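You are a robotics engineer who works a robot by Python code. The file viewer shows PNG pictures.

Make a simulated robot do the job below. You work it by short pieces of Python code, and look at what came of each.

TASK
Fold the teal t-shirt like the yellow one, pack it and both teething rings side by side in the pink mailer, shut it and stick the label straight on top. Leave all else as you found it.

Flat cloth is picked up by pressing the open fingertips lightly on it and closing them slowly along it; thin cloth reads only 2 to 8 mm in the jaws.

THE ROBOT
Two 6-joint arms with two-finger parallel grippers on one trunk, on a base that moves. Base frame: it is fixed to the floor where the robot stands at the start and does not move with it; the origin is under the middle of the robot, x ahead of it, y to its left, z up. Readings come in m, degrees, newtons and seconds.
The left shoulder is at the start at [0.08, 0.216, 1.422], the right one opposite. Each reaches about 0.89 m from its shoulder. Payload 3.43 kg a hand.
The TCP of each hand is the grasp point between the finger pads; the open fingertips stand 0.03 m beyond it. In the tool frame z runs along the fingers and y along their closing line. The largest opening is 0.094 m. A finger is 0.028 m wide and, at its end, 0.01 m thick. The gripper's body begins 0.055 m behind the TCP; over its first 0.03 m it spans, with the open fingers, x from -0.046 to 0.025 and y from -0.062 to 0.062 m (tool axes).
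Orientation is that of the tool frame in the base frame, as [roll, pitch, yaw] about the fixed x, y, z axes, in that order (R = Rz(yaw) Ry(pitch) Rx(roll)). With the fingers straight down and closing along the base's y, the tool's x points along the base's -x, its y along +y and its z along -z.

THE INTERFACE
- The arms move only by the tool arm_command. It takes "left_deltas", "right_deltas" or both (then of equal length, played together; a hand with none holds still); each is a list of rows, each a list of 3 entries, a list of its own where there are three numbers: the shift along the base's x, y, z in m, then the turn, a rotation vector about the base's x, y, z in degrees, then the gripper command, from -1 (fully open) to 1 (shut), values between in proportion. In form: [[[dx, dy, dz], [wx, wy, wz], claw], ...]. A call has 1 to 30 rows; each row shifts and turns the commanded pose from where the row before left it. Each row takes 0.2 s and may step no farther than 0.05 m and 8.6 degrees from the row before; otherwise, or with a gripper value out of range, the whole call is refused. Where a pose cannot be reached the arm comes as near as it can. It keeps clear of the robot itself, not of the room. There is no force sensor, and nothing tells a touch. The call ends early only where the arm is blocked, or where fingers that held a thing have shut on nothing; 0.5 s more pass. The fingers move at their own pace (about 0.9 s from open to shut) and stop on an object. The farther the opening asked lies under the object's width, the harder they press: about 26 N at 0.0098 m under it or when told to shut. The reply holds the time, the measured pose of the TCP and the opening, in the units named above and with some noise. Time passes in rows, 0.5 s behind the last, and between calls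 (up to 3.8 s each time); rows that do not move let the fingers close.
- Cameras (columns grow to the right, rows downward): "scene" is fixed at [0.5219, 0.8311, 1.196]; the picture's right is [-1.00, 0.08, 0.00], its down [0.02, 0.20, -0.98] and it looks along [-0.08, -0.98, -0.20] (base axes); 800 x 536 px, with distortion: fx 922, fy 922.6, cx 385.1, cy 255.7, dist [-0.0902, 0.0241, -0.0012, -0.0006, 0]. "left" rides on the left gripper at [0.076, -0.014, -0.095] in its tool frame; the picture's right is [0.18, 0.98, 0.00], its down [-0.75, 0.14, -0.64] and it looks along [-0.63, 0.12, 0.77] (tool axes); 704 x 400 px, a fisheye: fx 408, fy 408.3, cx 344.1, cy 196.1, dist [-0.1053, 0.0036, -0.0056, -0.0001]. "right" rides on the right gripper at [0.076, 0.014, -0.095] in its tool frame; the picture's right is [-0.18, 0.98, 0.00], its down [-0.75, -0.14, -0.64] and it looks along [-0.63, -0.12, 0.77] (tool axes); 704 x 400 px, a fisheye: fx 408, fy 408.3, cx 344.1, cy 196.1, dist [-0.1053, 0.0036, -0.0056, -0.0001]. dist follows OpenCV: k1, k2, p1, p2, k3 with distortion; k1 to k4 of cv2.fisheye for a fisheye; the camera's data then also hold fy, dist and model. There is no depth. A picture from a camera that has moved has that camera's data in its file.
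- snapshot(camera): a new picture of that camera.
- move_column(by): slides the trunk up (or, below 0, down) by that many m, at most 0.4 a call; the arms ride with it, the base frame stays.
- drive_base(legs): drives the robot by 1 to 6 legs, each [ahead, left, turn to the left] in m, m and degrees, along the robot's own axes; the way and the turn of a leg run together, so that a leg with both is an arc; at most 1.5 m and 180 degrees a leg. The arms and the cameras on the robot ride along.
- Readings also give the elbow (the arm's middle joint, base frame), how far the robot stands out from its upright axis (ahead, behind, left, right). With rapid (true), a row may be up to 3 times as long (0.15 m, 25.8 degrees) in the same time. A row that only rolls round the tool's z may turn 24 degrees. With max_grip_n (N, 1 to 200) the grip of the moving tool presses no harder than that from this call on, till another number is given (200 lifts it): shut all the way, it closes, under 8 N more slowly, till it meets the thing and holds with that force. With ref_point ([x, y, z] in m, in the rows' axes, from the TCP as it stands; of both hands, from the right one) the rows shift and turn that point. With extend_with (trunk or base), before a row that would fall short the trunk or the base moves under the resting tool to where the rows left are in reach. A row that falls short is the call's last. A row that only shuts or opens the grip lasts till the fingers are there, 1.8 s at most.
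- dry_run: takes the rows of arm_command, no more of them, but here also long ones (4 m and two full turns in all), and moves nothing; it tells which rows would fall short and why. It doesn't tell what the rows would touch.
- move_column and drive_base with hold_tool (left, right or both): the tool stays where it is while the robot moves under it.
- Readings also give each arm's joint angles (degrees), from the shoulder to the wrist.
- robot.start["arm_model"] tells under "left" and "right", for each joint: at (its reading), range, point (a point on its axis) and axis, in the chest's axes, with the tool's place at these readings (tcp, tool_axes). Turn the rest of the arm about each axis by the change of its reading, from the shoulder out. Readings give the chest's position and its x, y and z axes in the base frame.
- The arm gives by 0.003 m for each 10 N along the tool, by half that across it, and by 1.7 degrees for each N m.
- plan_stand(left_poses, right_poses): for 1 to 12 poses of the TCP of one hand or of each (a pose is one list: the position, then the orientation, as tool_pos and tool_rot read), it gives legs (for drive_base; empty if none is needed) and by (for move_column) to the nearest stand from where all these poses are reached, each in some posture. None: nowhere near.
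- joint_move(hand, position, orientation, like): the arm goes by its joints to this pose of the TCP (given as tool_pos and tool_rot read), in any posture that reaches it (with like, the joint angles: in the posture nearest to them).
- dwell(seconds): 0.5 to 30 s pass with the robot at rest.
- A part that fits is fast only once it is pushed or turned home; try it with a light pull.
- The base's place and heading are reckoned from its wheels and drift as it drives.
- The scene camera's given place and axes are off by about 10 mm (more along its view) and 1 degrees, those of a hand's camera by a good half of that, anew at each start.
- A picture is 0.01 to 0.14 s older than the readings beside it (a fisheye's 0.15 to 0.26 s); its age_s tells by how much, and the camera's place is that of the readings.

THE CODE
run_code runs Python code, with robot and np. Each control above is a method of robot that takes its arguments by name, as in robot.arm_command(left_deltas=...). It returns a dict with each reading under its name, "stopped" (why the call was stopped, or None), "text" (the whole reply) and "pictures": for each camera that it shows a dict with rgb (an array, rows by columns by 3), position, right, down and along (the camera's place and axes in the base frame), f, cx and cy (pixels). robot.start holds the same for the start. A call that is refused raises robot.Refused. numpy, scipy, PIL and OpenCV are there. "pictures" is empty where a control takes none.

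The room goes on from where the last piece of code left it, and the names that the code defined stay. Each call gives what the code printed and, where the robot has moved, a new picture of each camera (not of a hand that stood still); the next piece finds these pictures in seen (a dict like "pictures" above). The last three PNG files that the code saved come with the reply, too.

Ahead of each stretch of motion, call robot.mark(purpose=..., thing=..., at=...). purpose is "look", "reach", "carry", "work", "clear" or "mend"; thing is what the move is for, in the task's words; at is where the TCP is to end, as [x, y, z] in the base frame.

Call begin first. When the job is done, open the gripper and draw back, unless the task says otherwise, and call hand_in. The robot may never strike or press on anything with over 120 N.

Request:
begin()

```text
The code runs in /workdir/runs/start0.
time: 0.0
left_tool_pos: [0.46, -0.0302, 0.9802]
left_tool_rot: [-180.0, 0.0, -180.0]
left_gripper_width: 0.0941
left_joint angles: [-32.9, 18.1, 0.0, 96.2, 0.0, -114.3, 32.9]
left_elbow: [0.204, 0.135, 1.089]
right_tool_pos: [0.36, -0.415, 0.9352]
right_tool_rot: [-179.9, 0.1, 179.9]
right_gripper_width: 0.0941
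right_joint angles: [35.5, -0.5, 0.0, 111.9, 0.0, -111.3, -35.3]
right_elbow: [0.108, -0.235, 1.059]
trunk travel left (down, up): [-0.753, 0.087]
robot x, y, heading: [-0.0004, -0.0007, -0.2]
stands out: [0.51, 0.34, 0.31, 0.48]
chest position: [0.0003, -0.0001, 1.4213]
chest axes: [[1.0, 0.0, -0.0002], [0.0, 1.0, 0.0001], [0.0002, -0.0001, 1.0]]
at 0 s; pictures: scene, right, left
```

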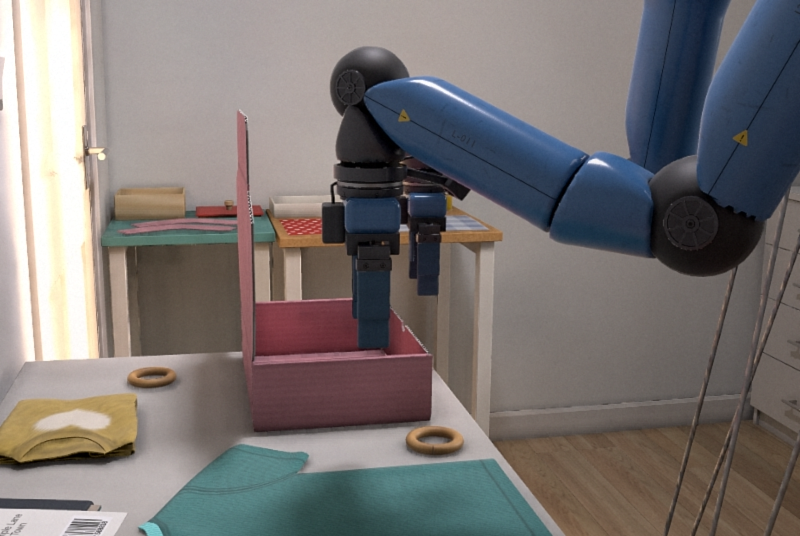

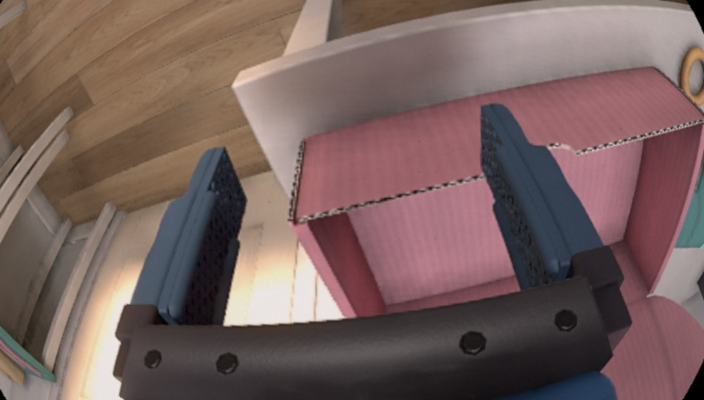

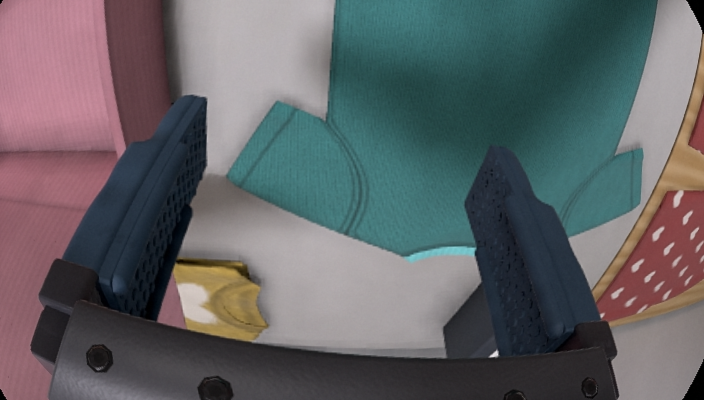

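```python
import numpy as np, cv2, os
from PIL import Image
print(robot.start.keys())
for k,v in robot.start.items():
    if k not in('pictures',): print(k, v)
for k,p in robot.start['pictures'].items():
    print(k,{a:b for a,b in p.items() if a!='rgb'})
    Image.fromarray(p['rgb']).resize((p['rgb'].shape[1]*2,p['rgb'].shape[0]*2),Image.LANCZOS).save(f'start_{k}.png')
print(os.getcwd(), os.listdir('.'))
print([m for m in dir(robot) if not m.startswith('_')])
```

```text
dict_keys(['stopped', 'text', 'time', 'left_tool_pos', 'left_tool_rot', 'left_gripper_width', 'left_joint angles', 'left_elbow', 'right_tool_pos', 'right_tool_rot', 'right_gripper_width', 'right_joint angles', 'right_elbow', 'trunk travel left (down, up)', 'robot x, y, heading', 'stands out', 'chest position', 'chest axes', 'pictures', 'arm_model'])
stopped None
text time: 0.0
left_tool_pos: [0.46, -0.0302, 0.9802]
left_tool_rot: [-180.0, 0.0, -180.0]
left_gripper_width: 0.0941
left_joint angles: [-32.9, 18.1, 0.0, 96.2, 0.0, -114.3, 32.9]
left_elbow: [0.204, 0.135, 1.089]
right_tool_pos: [0.36, -0.415, 0.9352]
right_tool_rot: [-179.9, 0.1, 179.9]
right_gripper_width: 0.0941
right_joint angles: [35.5, -0.5, 0.0, 111.9, 0.0, -111.3, -35.3]
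right_elbow: [0.108, -0.235, 1.059]
trunk travel left (down, up): [-0.753, 0.087]
robot x, y, heading: [-0.0004, -0.0007, -0.2]
stands out: [0.51, 0.34, 0.31, 0.48]
chest position: [0.0003, -0.0001, 1.4213]
chest axes: [[1.0, 0.0, -0.0002], [0.0, 1.0, 0.0001], [0.0002, -0.0001, 1.0]]
time 0.0
left_tool_pos [0.46, -0.0302, 0.9802]
left_tool_rot [-180.0, 0.0, -180.0]
left_gripper_width 0.0941
left_joint angles [-32.9, 18.1, 0.0, 96.2, 0.0, -114.3, 32.9]
left_elbow [0.204, 0.135, 1.089]
right_tool_pos [0.36, -0.415, 0.9352]
right_tool_rot [-179.9, 0.1, 179.9]
right_gripper_width 0.0941
right_joint angles [35.5, -0.5, 0.0, 111.9, 0.0, -111.3, -35.3]
right_elbow [0.108, -0.235, 1.059]
trunk travel left (down, up) [-0.753, 0.087]
robot x, y, heading [-0.0004, -0.0007, -0.2]
stands out [0.51, 0.34, 0.31, 0.48]
chest position [0.0003, -0.0001, 1.4213]
chest axes [[1.0, 0.0, -0.0002], [0.0, 1.0, 0.0001], [0.0002, -0.0001, 1.0]]
arm_model {'left': {'at': [-32.92, 18.09, 0.0, 96.21, -0.03, -114.3, 32.93], 'range': [[-107.0, 107.0], [-66.0, 124.0], [0.0, 0.0], [2.0, 147.0], [-164.0, 164.0], [-115.0, 115.0], [-172.0, 172.0]], 'point': [[0.0797, 0.2158, 0.1021], [0.0797, 0.2158, 0.0002], [0.1081, 0.1974, -0.1031], [0.2038, 0.1354, -0.3328], [0.2943, 0.0768, -0.3247], [0.4595, -0.0301, -0.2358], [0.4596, -0.0301, -0.3058]], 'axis': [[-0.0002, 0.0001, 1.0], [-0.5434, -0.8395, 0.0], [0.0, 0.0, 0.0], [-0.5434, -0.8395, 0.0], [-0.765, 0.4952, -0.4118], [-0.5432, -0.8396, -0.0004], [-0.0005, -0.0002, 1.0]], 'slides': [False, False, False, False, False, False, False], 'tcp': [0.4596, -0.0301, -0.4408], 'tool_axes': [[-1.0, -0.0004, -0.0005], [-0.0004, 1.0, 0.0002], [0.0005, 0.0002, -1.0]]}, 'right': {'at': [35.48, -0.48, 0.0, 111.93, 0.03, -111.31, -35.33], 'range': [[-107.0, 107.0], [-66.0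, 124.0], [0.0, 0.0], [2.0, 147.0], [-164.0, 164.0], [-115.0, 115.0], [-172.0, 172.0]], 'point': [[0.0797, -0.2155, 0.1021], [0.0797, -0.2155, 0.0002], [0.079, -0.215, -0.1085], [0.1075, -0.2353, -0.3625], [0.1955, -0.298, -0.3598], [0.3592, -0.4146, -0.2807], [0.3594, -0.4147, -0.3507]], 'axis': [[0.0002, -0.0001, -1.0], [-0.5804, -0.8144, 0.0], [0.0, 0.0, 0.0], [-0.5804, -0.8144, 0.0], [0.7579, -0.5401, 0.3659], [-0.5802, -0.8145, -0.0006], [0.0025, -0.0011, -1.0]], 'slides': [False, False, False, False, False, False, False], 'tcp': [0.3597, -0.4149, -0.4857], 'tool_axes': [[-1.0, 0.0023, -0.0025], [0.0023, 1.0, -0.0011], [0.0025, -0.0011, -1.0]]}}
scene {'position': array([0.5219, 0.8311, 1.196 ]), 'right': array([-0.9967,  0.0809,  0.    ]), 'down': array([ 0.0163,  0.2011, -0.9794]), 'along': array([-0.0792, -0.9762, -0.2018]), 'f': 922.0, 'cx': 385.1, 'cy': 255.7, 'fy': 922.6, 'dist': array([-0.0902,  0.0241, -0.0012, -0.0006,  0.    ]), 'model': 'radial', 'age_s': 0.02}
right {'position': array([ 0.2846, -0.4004,  1.0303]), 'right': array([1.853e-01, 9.827e-01, 6.000e-04]), 'down': array([ 0.7519, -0.1421,  0.6439]), 'along': array([ 0.6328, -0.1188, -0.7652]), 'f': 408.0, 'cx': 344.1, 'cy': 196.1, 'fy': 408.3, 'dist': array([-1.053e-01,  3.600e-03, -5.600e-03, -1.000e-04]), 'model': 'fisheye', 'age_s': 0.246}
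left {'position': array([ 0.3838, -0.0441,  1.0745]), 'right': array([-0.1857,  0.9826,  0.0013]), 'down': array([0.753 , 0.1414, 0.6426]), 'along': array([ 0.6312,  0.1203, -0.7662]), 'f': 408.0, 'cx': 344.1, 'cy': 196.1, 'fy': 408.3, 'dist': array([-1.053e-01,  3.600e-03, -5.600e-03, -1.000e-04]), 'model': 'fisheye', 'age_s': 0.203}
/workdir/runs/start0 ['start_scene.png', 'now.json', '.link', '.new', '.mark', '.shown', 'start_right.png', 'printed.txt', 'start_left.png', 'pics']
['Refused', 'start']
at 0 s; pictures: start_scene.png, start_right.png, start_left.png
```

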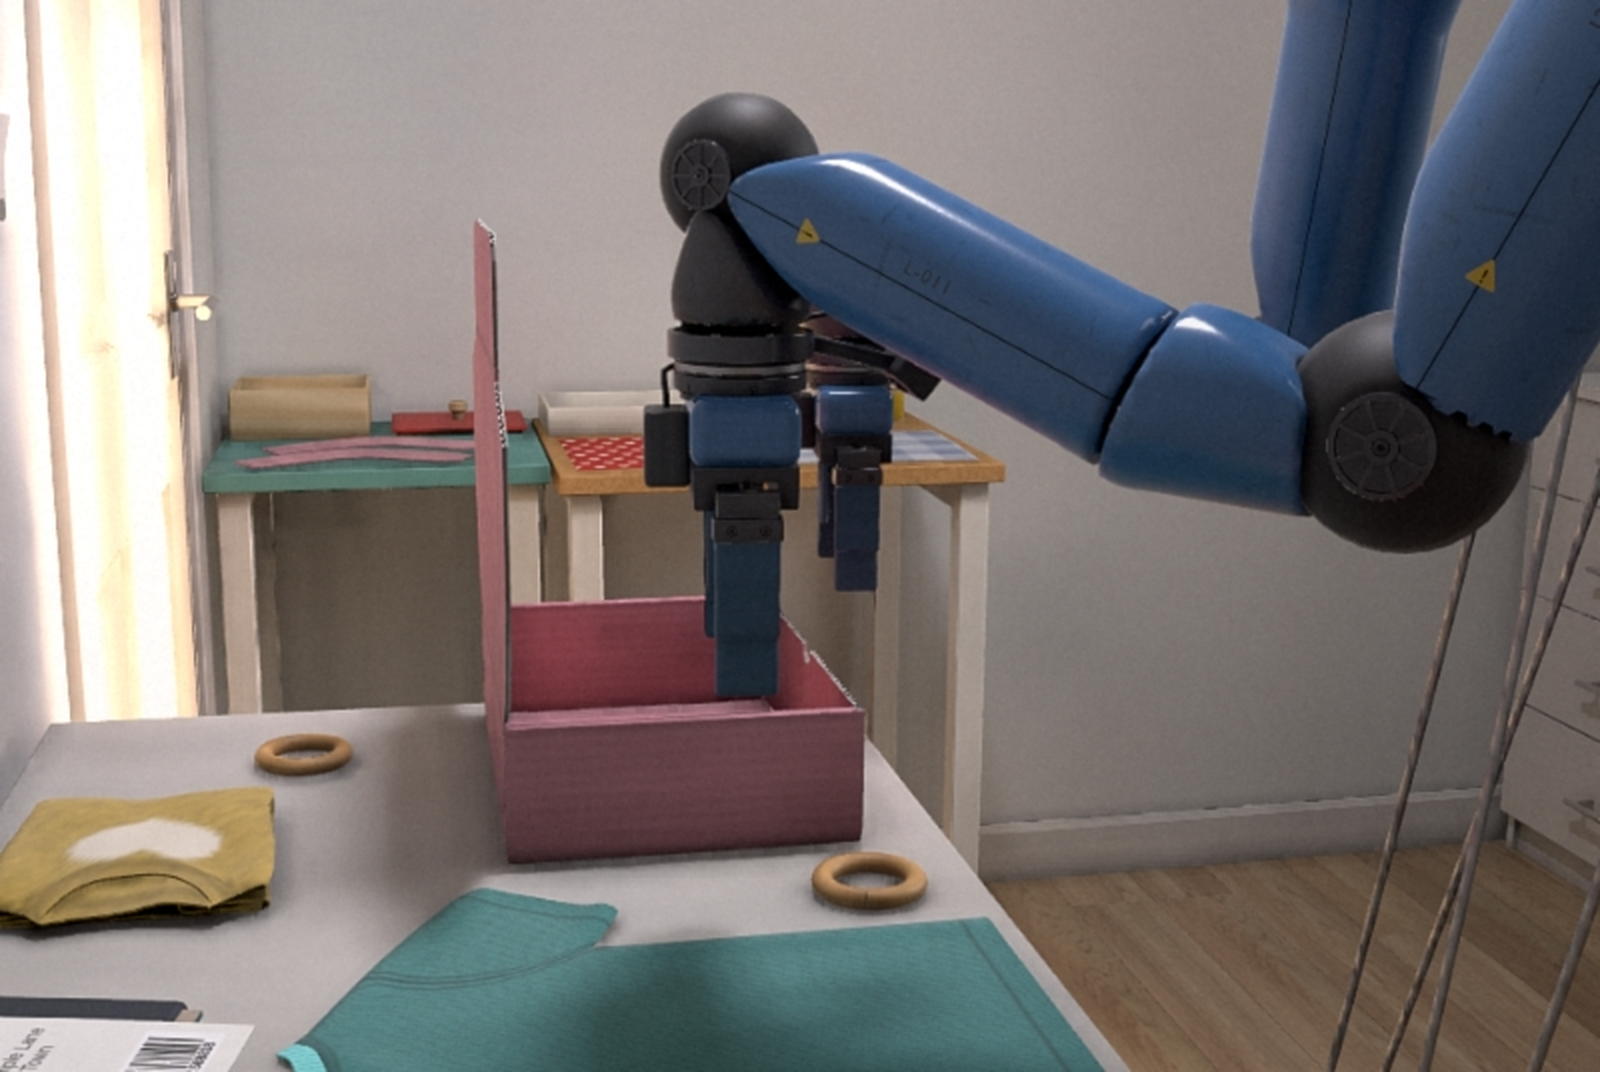

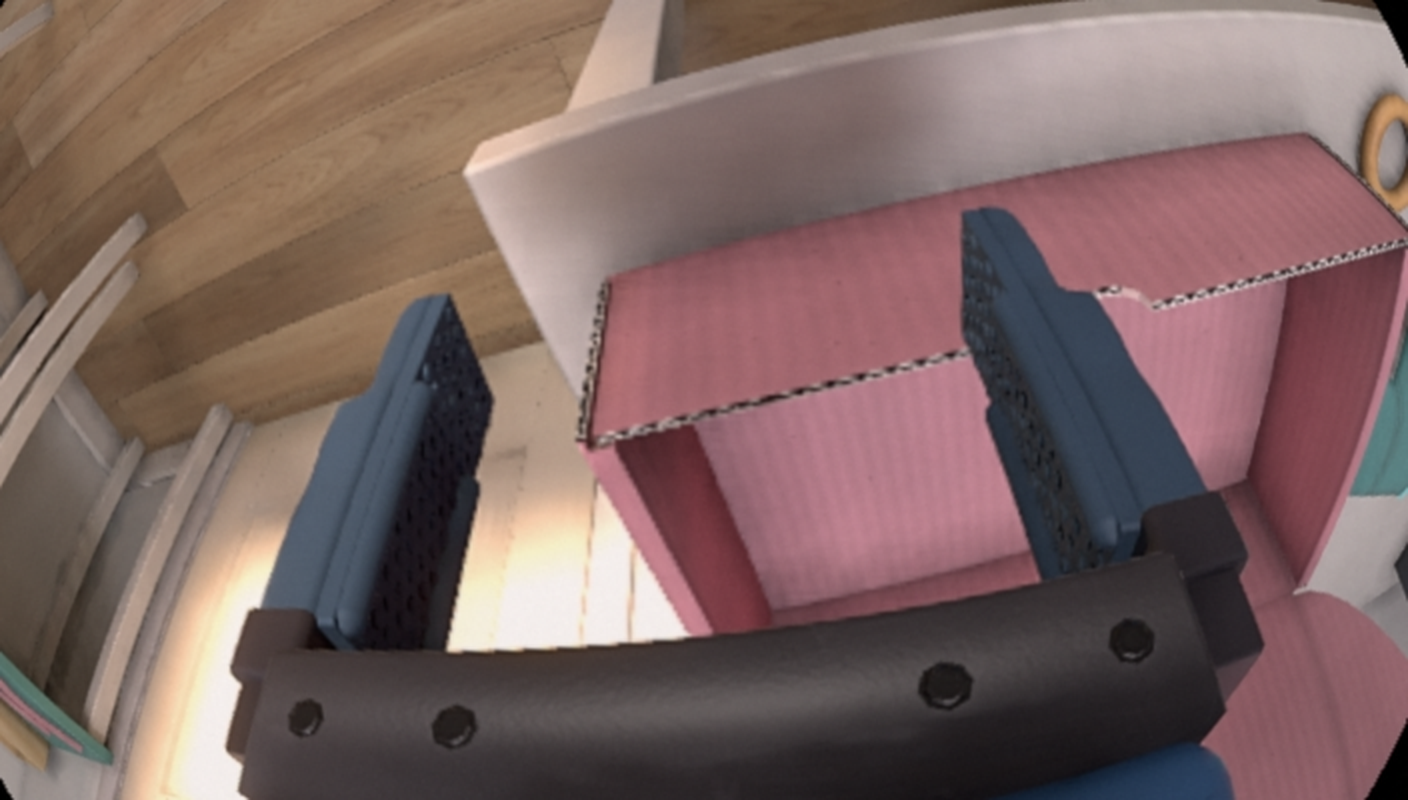

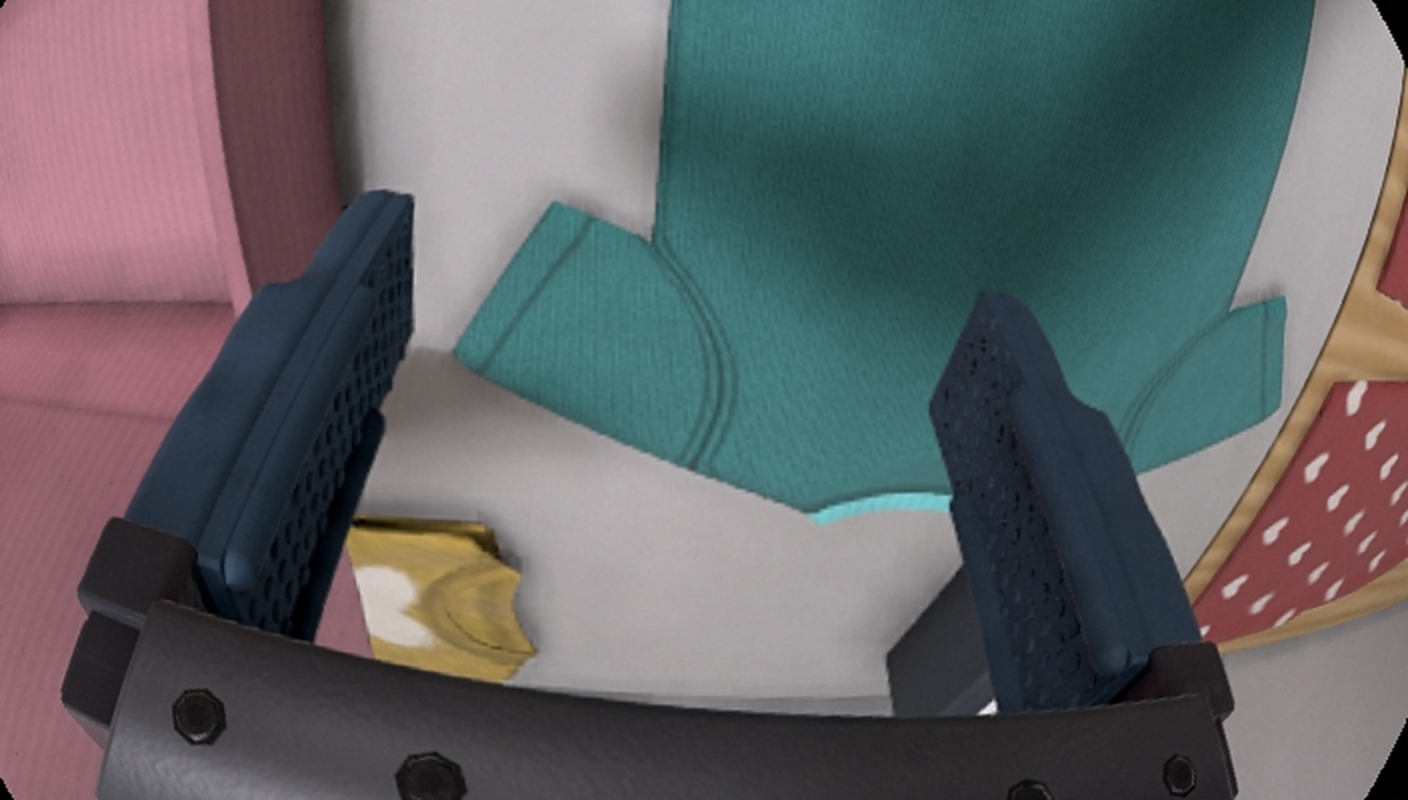

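```python
from scipy.spatial.transform import Rotation as Rot
def Kof(p): return np.array([[p['f'],0,p['cx']],[0,p.get('fy',p['f']),p['cy']],[0,0,1.]])
def Rof(p):
    R=np.array([p['right'],p['down'],p['along']],float)
    U,_,Vt=np.linalg.svd(R); return U@Vt
def ray(p,u,v):
    pt=np.array([[[u,v]]],float)
    if p['model']=='fisheye':
        xd=(u-p['cx'])/p['f']; yd=(v-p['cy'])/p['fy']; td=np.hypot(xd,yd); k=p['dist']; t=td
        for _ in range(30):
            f=t*(1+k[0]*t**2+k[1]*t**4+k[2]*t**6+k[3]*t**8)-td
            df=1+3*k[0]*t**2+5*k[1]*t**4+7*k[2]*t**6+9*k[3]*t**8
            t-=f/df
        d=np.array([np.sin(t)*xd/max(td,1e-9),np.sin(t)*yd/max(td,1e-9),np.cos(t)])
    else:
        x=cv2.undistortPoints(pt,Kof(p),np.array(p['dist']))[0,0]; d=np.array([x[0],x[1],1.])
    d=Rof(p).T@d
    return np.array(p['position'],float),d/np.linalg.norm(d)
def proj(p,P):
    P=np.atleast_2d(np.array(P,float)); c=(P-np.array(p['position']))@Rof(p).T; k=p['dist']
    if p['model']=='fisheye':
        r=np.hypot(c[:,0],c[:,1]); t=np.arctan2(r,c[:,2]); td=t*(1+k[0]*t**2+k[1]*t**4+k[2]*t**6+k[3]*t**8)
        x=c[:,0]/np.maximum(r,1e-9)*td; y=c[:,1]/np.maximum(r,1e-9)*td; bad=t>1.3
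    else:
        x=c[:,0]/c[:,2]; y=c[:,1]/c[:,2]; r2=x*x+y*y; s=1+k[0]*r2+k[1]*r2**2+k[4]*r2**3
        x,y=x*s+2*k[2]*x*y+k[3]*(r2+2*x*x), y*s+k[2]*(r2+2*y*y)+2*k[3]*x*y; bad=(c[:,2]<0.01)|(r2>1)
    o=np.stack([x*p['f']+p['cx'],y*p['fy']+p['cy']],1); o[bad]=-9999
    return o
def onz(p,u,v,z):
    o,d=ray(p,u,v); return o+d*(z-o[2])/d[2]
def onpl(p,u,v,P0,n):
    o,d=ray(p,u,v); n=np.array(n,float); return o+d*np.dot(np.array(P0)-o,n)/np.dot(d,n)
def tri(*obs):
    A=np.zeros((3,3));b=np.zeros(3);rs=[]
    for p,u,v in obs:
        o,d=ray(p,u,v);M=np.eye(3)-np.outer(d,d);A+=M;b+=M@o;rs.append((o,M))
    X=np.linalg.solve(A,b); return X.round(4),[round(float(np.linalg.norm(M@(X-o))),4) for o,M in rs]
def top(p,z,x0=0.25,x1=1.0,y0=-0.55,y1=0.5,s=1200,grid=0.05,name=None):
    # up = +x, left = +y
    H=int((x1-x0)*s);W=int((y1-y0)*s)
    X,Y=np.meshgrid(x1-np.arange(H)/s,y1-np.arange(W)/s,indexing='ij')
    uv=proj(p,np.stack([X.ravel(),Y.ravel(),np.full(X.size,z)],1)).astype(np.float32)
    im=cv2.remap(p['rgb'],uv[:,0].reshape(H,W),uv[:,1].reshape(H,W),cv2.INTER_CUBIC)
    im=np.ascontiguousarray(im)
    if grid:
        ov=im.copy()
        for x in np.arange(np.ceil(x0/grid)*grid,x1,grid):
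            r=int(round((x1-x)*s));cv2.line(ov,(0,r),(W,r),(255,255,0),1)
        for y in np.arange(np.ceil(y0/grid)*grid,y1,grid):
            c=int(round((y1-y)*s));cv2.line(ov,(c,0),(c,H),(255,255,0),1)
        im=cv2.addWeighted(im,0.72,ov,0.28,0)
        for x in np.arange(np.ceil(x0/grid)*grid,x1,grid):
            r=int(round((x1-x)*s));cv2.putText(im,f'{x:.2f}',(2,r-2),0,0.45,(255,255,0),1)
        for y in np.arange(np.ceil(y0/grid)*grid,y1,grid):
            c=int(round((y1-y)*s));cv2.putText(im,f'{y:.2f}',(c+2,12),0,0.45,(255,255,0),1)
    if name: Image.fromarray(im).save(name)
    return im
def crop(p,u0,v0,u1,v1,k=4,name='crop.png',gain=1.0,ticks=20):
    a=p['rgb'] if isinstance(p,dict) else p
    c=a[v0:v1,u0:u1].astype(float)
    c=(255*(c/255)**(1/gain)).clip(0,255).astype(np.uint8)
    im=cv2.resize(c,None,fx=k,fy=k,interpolation=cv2.INTER_CUBIC)
    if ticks:
        for u in range((u0//ticks+1)*ticks,u1,ticks):
            x=int((u-u0+0.5)*k);cv2.line(im,(x,0),(x,8),(255,255,0),1);cv2.putText(im,str(u),(x-12,20),0,0.4,(255,255,0),1)
        for v in range((v0//ticks+1)*ticks,v1,ticks):
            y=int((v-v0+0.5)*k);cv2.line(im,(0,y),(8,y),(255,255,0),1);cv2.putText(im,str(v),(10,y+4),0,0.4,(255,255,0),1)
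    if name: Image.fromarray(im).save(name)
    return im
S0,L0,R0=[robot.start['pictures'][k] for k in('scene','left','right')]
print('sleeve tip top',tri((S0,240,444.5),(L0,227,177)))
print('sleeve tip under',tri((S0,308,453),(L0,277,100.5)))
print('armpit',tri((S0,297,473),(L0,327,120)))
print('collar',tri((S0,139,526),(L0,409,261)))
print('box front top +y',tri((S0,431.5,355),(R0,706,118)))
print('box front bot +y',tri((S0,430.5,419),(R0,654,67)))
print('box back top +y',tri((S0,253,362),(R0,651,294),(L0,124,158)))
print('box front top -y',tri((S0,388,297),(R0,292,221)))
print('ring',tri((S0,434.5,438),(R0,698,76)))
print('table corner',[onz(R0,233,87,z) for z in (0.72,0.75,0.78,0.8)])
```

```text
sleeve tip top (array([ 0.6048, -0.1051,  0.7992]), [0.0026, 0.0026])
sleeve tip under (array([ 0.5282, -0.0688,  0.8002]), [0.0016, 0.0016])
armpit (array([ 0.5399, -0.0281,  0.7972]), [0.0009, 0.0009])
collar (array([0.6792, 0.0804, 0.8026]), [0.0014, 0.0014])
box front top +y (array([ 0.3892, -0.1634,  0.8747]), [0.0009, 0.0009])
box front bot +y (array([ 0.389 , -0.1634,  0.7971]), [0.0005, 0.0005])
box back top +y (array([ 0.5723, -0.1658,  0.8739]), [0.0179, 0.0152, 0.0241])
box front top -y (array([ 0.4177, -0.4522,  0.8744]), [0.0059, 0.0059])
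ring (array([ 0.3922, -0.0897,  0.8041]), [0.0016, 0.0016])
table corner [array([ 0.40350067, -0.51954212,  0.72      ]), array([ 0.39200528, -0.50802339,  0.75      ]), array([ 0.38050989, -0.49650465,  0.78      ]), array([ 0.37284629, -0.48882549,  0.8       ])]
at 0 s; pictures: none, as the robot has not moved
```

```python
ZT=0.797
top(S0,ZT,name='a.png',x0=0.25,x1=1.05);top(L0,ZT,name='b.png',x0=0.25,x1=1.05);top(R0,ZT,name='c.png',x0=0.25,x1=1.05)
```

```text
at 0 s; pictures: a.png, b.png, c.png
```

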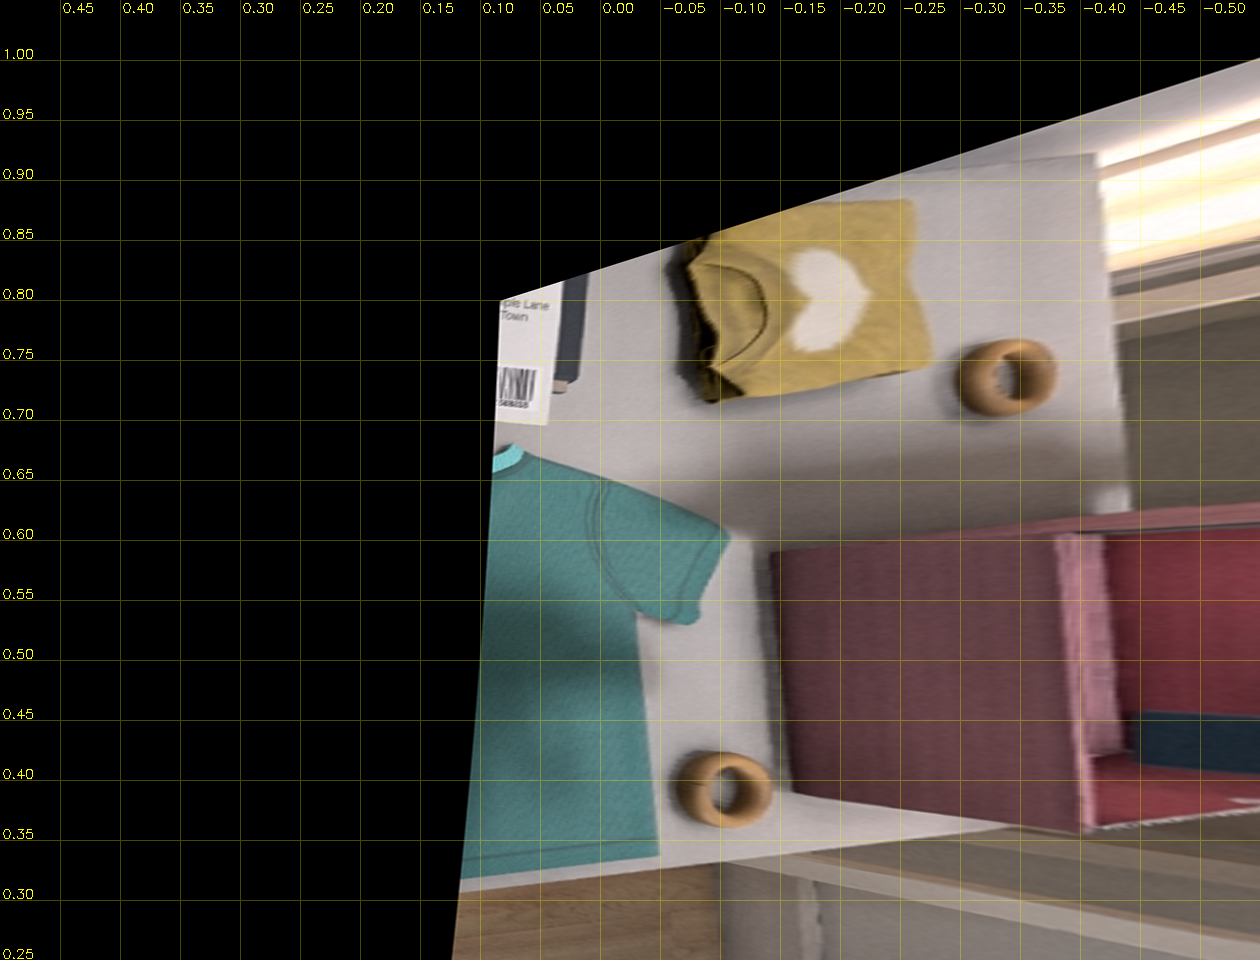

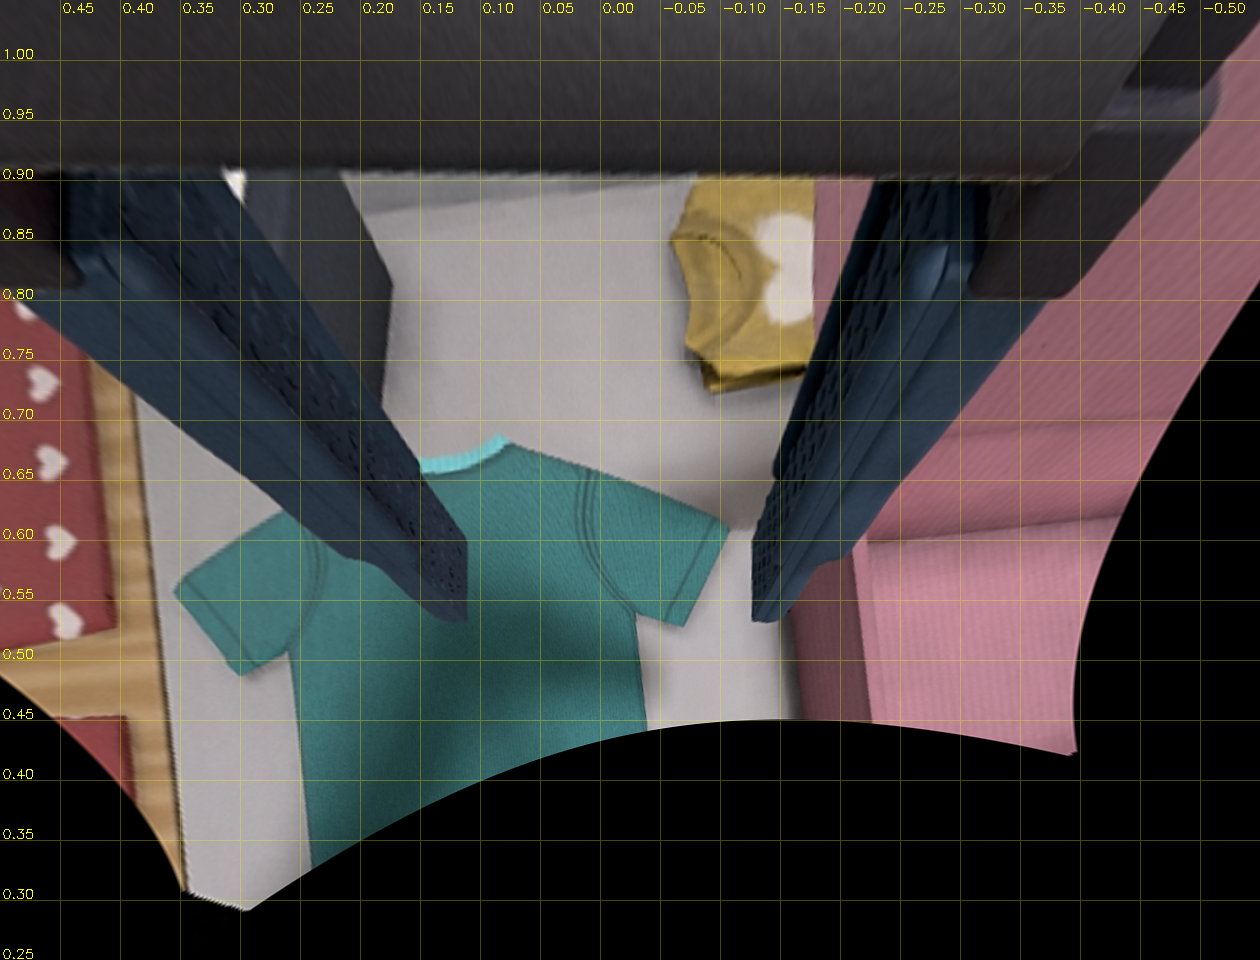

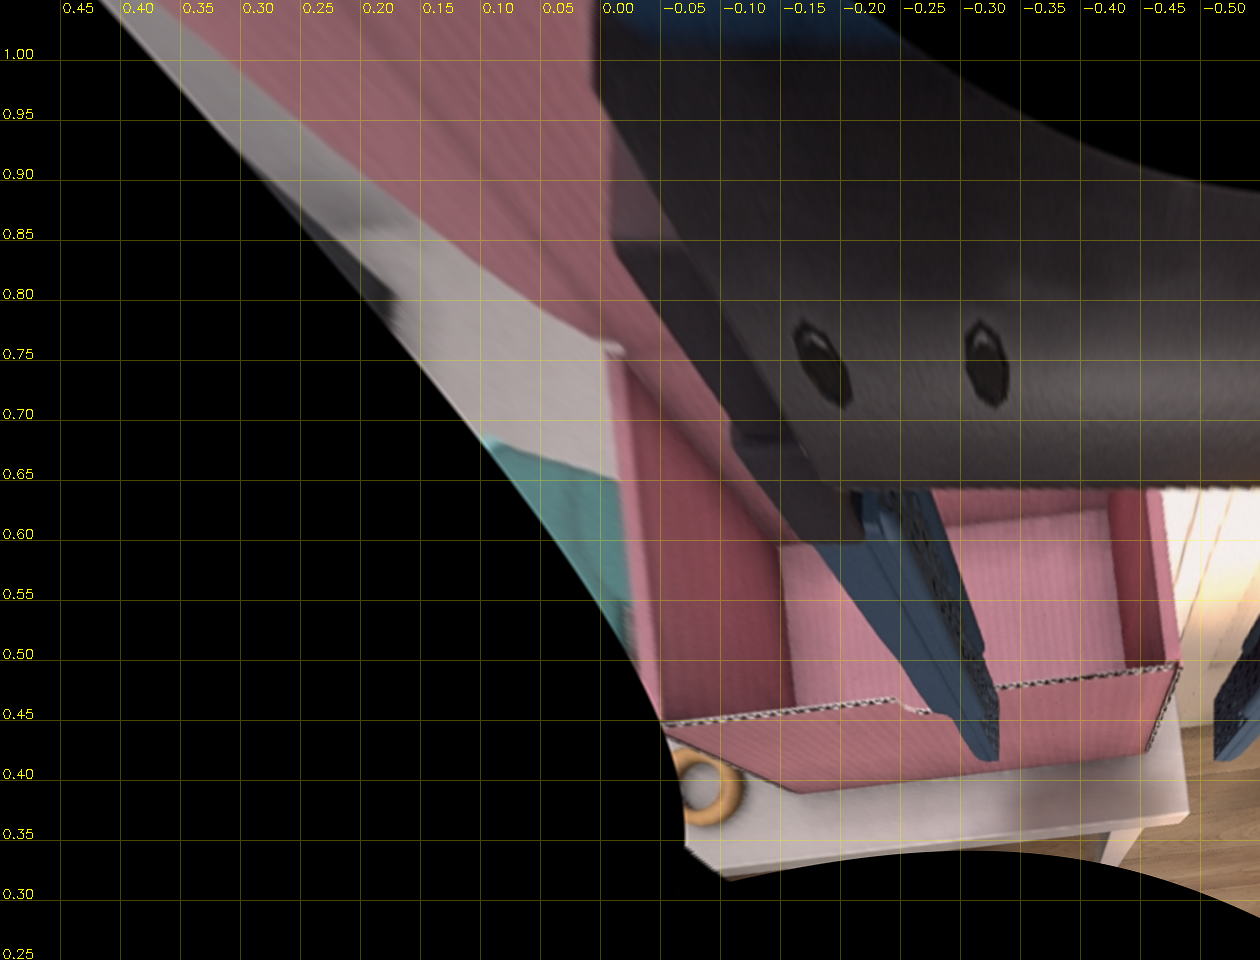

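```python
def snap(cam,n=1):
    ps=[robot.snapshot(camera=cam)['pictures'][cam] for _ in range(n)]
    p=dict(ps[-1]); p['rgb']=np.mean([q['rgb'].astype(float) for q in ps],0).round().astype(np.uint8)
    if n>1:
        for k in('position','right','down','along'): p[k]=np.mean([q[k] for q in ps],0)
    return p
S0a=snap('scene',4)
crop(S0a,200,95,300,440,k=4,name='a.png',gain=1.3)
crop(S0a,0,355,200,536,k=7,name='b.png',gain=1.2)
crop(S0a,230,280,480,470,k=6,name='c.png',gain=1.4)
```

```text
at 0 s; pictures: a.png, b.png, c.png
```

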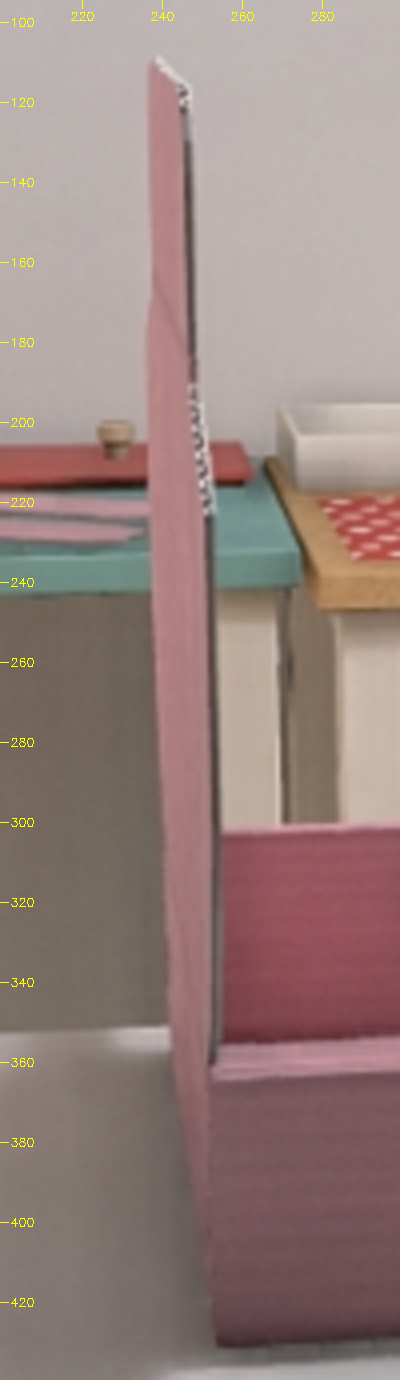

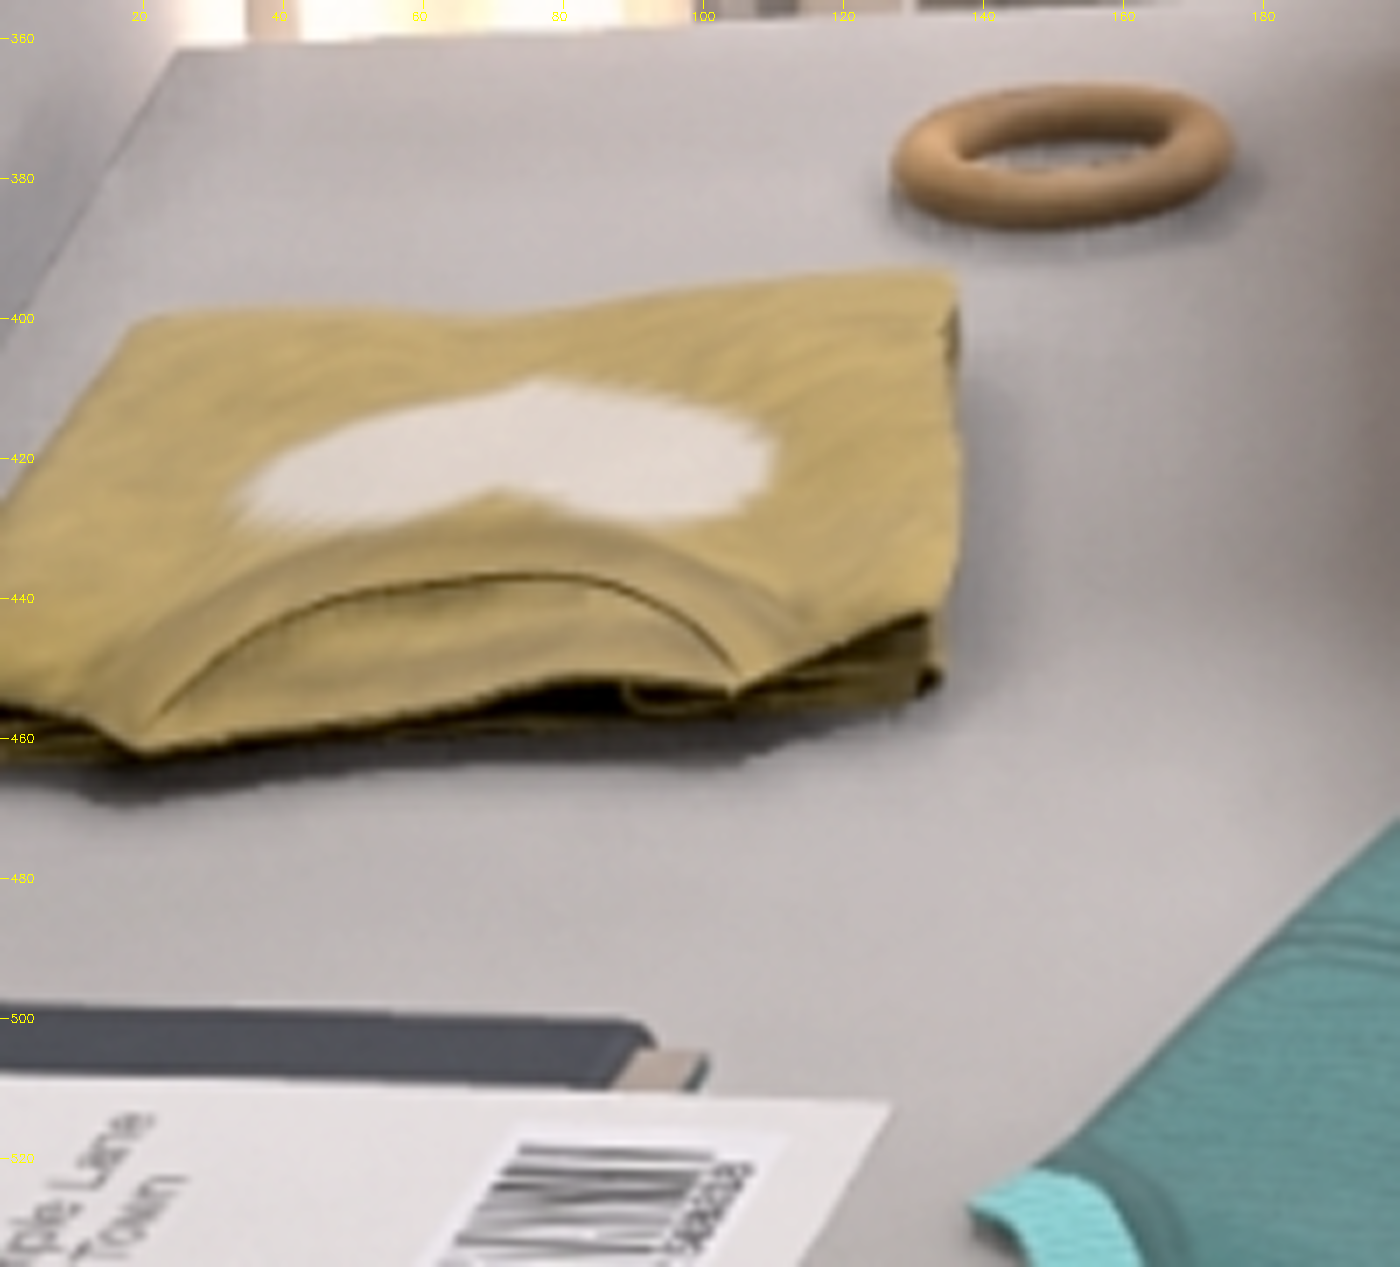

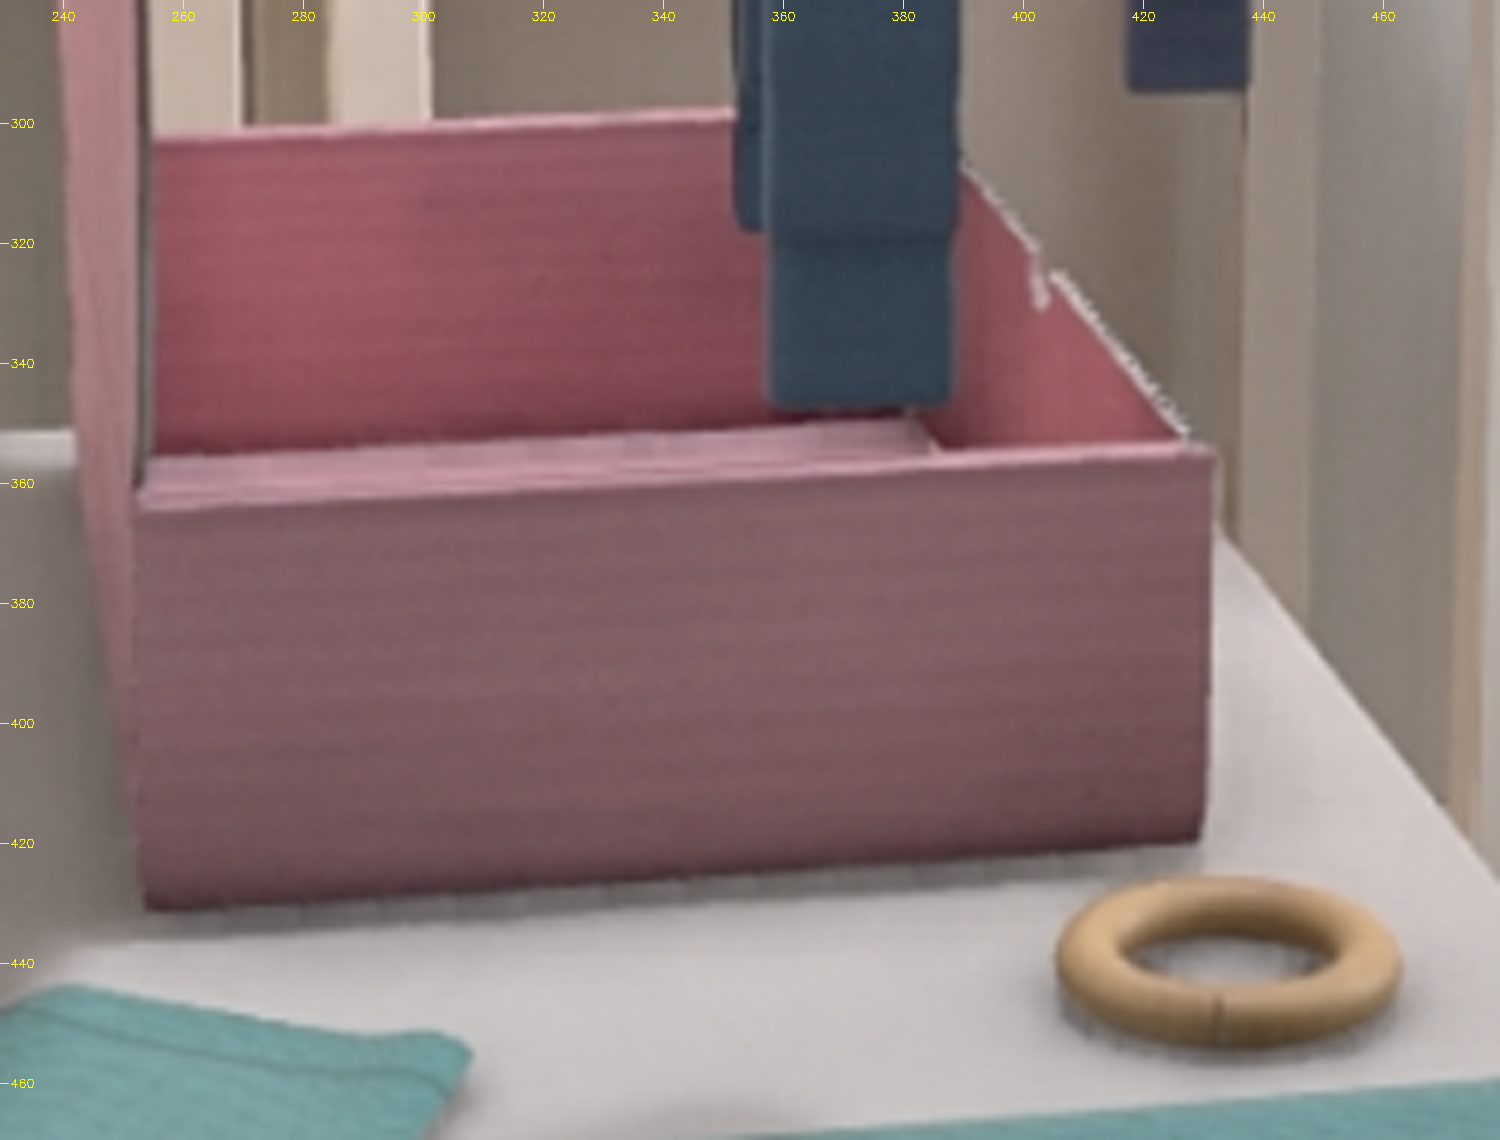

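```python
L0a=snap('left',3);R0a=snap('right',3)
def plane_view(p,O,eu,ev,u0,u1,v0,v1,s=2000,grid=0.02,name=None,gain=1.0):
    # picture right = eu, picture up = ev
    W=int((u1-u0)*s);H=int((v1-v0)*s)
    V,U=np.meshgrid(v1-np.arange(H)/s,u0+np.arange(W)/s,indexing='ij')
    P=np.array(O)+U.reshape(-1,1)*np.array(eu)+V.reshape(-1,1)*np.array(ev)
    uv=proj(p,P).astype(np.float32)
    im=cv2.remap(p['rgb'],uv[:,0].reshape(H,W),uv[:,1].reshape(H,W),cv2.INTER_CUBIC)
    im=np.ascontiguousarray((255*(im/255.)**(1/gain)).astype(np.uint8))
    if grid:
        ov=im.copy()
        us=np.arange(np.ceil(u0/grid)*grid,u1,grid);vs=np.arange(np.ceil(v0/grid)*grid,v1,grid)
        for u in us: c=int(round((u-u0)*s));cv2.line(ov,(c,0),(c,H),(255,255,0),1)
        for v in vs: r=int(round((v1-v)*s));cv2.line(ov,(0,r),(W,r),(255,255,0),1)
        im=cv2.addWeighted(im,0.8,ov,0.2,0)
        for u in us: c=int(round((u-u0)*s));cv2.putText(im,f'{u*1000:.0f}',(c+2,12),0,0.4,(255,255,0),1)
        for v in vs: r=int(round((v1-v)*s));cv2.putText(im,f'{v*1000:.0f}',(2,r-2),0,0.4,(255,255,0),1)
    if name: Image.fromarray(im).save(name)
    return im
print('FL bot',onz(R0,654,67,ZT),'FR bot',onz(R0,303,139,ZT))
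print('FL top',onz(R0,706,118,ZT+.077),'FR top',onz(R0,290,221,ZT+.077))
print('BL bot scene',onz(S0,253.5,431,ZT),'FL bot scene',onz(S0,429.5,419.5,ZT))
a=np.radians(6.45);ex=np.array([np.cos(a),np.sin(a),0]);ey=np.array([-np.sin(a),np.cos(a),0]);ez=np.array([0,0,1.])
BO=np.array([0.389,-0.1634,ZT])
plane_view(R0a,BO+0.203*ex,-ey,ez,-0.15,0.4,0,0.38,name='a.png')
plane_view(L0a,BO+0.203*ex,-ey,ez,-0.15,0.4,0,0.38,name='b.png')
print('yellow near collar',tri((S0,104.5,453),(L0,261,287)))
print('yellow far collar',tri((S0,20,461),(L0,268,326)))
print('yellow near top corner',tri((S0,132,442),(L0,243,268)))
print('yellow near bot corner',tri((S0,134,452),(L0,246,262)))
for uv in[(136,394),(20,401),(132,442),(0,456),(70,400),(104.5,453),(20,461)]: print(uv,onz(S0,*uv,ZT+.022).round(3))
crop(L0a,160,240,300,360,k=8,name='c.png',gain=1.3)
```

```text
FL bot [ 0.38953859 -0.16336624  0.797     ] FR bot [ 0.42279799 -0.45460502  0.797     ]
FL top [ 0.39072129 -0.16216337  0.874     ] FR top [ 0.42553386 -0.45621398  0.874     ]
BL bot scene [ 0.59052316 -0.14281037  0.797     ] FL bot scene [ 0.38989897 -0.16177675  0.797     ]
yellow near collar (array([ 0.7405, -0.067 ,  0.8103]), [0.003, 0.003])
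yellow far collar (array([ 0.8241, -0.0563,  0.8087]), [0.0036, 0.0036])
yellow near top corner (array([ 0.7147, -0.0876,  0.8111]), [0.0007, 0.0007])
yellow near bot corner (array([ 0.7136, -0.0854,  0.8018]), [0.0019, 0.0019])
(136, 394) [ 0.732 -0.211  0.819]
(20, 401) [ 0.863 -0.195  0.819]
(132, 442) [ 0.71  -0.067  0.819]
(0, 456) [ 0.836 -0.038  0.819]
(70, 400) [ 0.805 -0.195  0.819]
(104.5, 453) [ 0.733 -0.041  0.819]
(20, 461) [ 0.812 -0.025  0.819]
at 0 s; pictures: a.png, b.png, c.png
```

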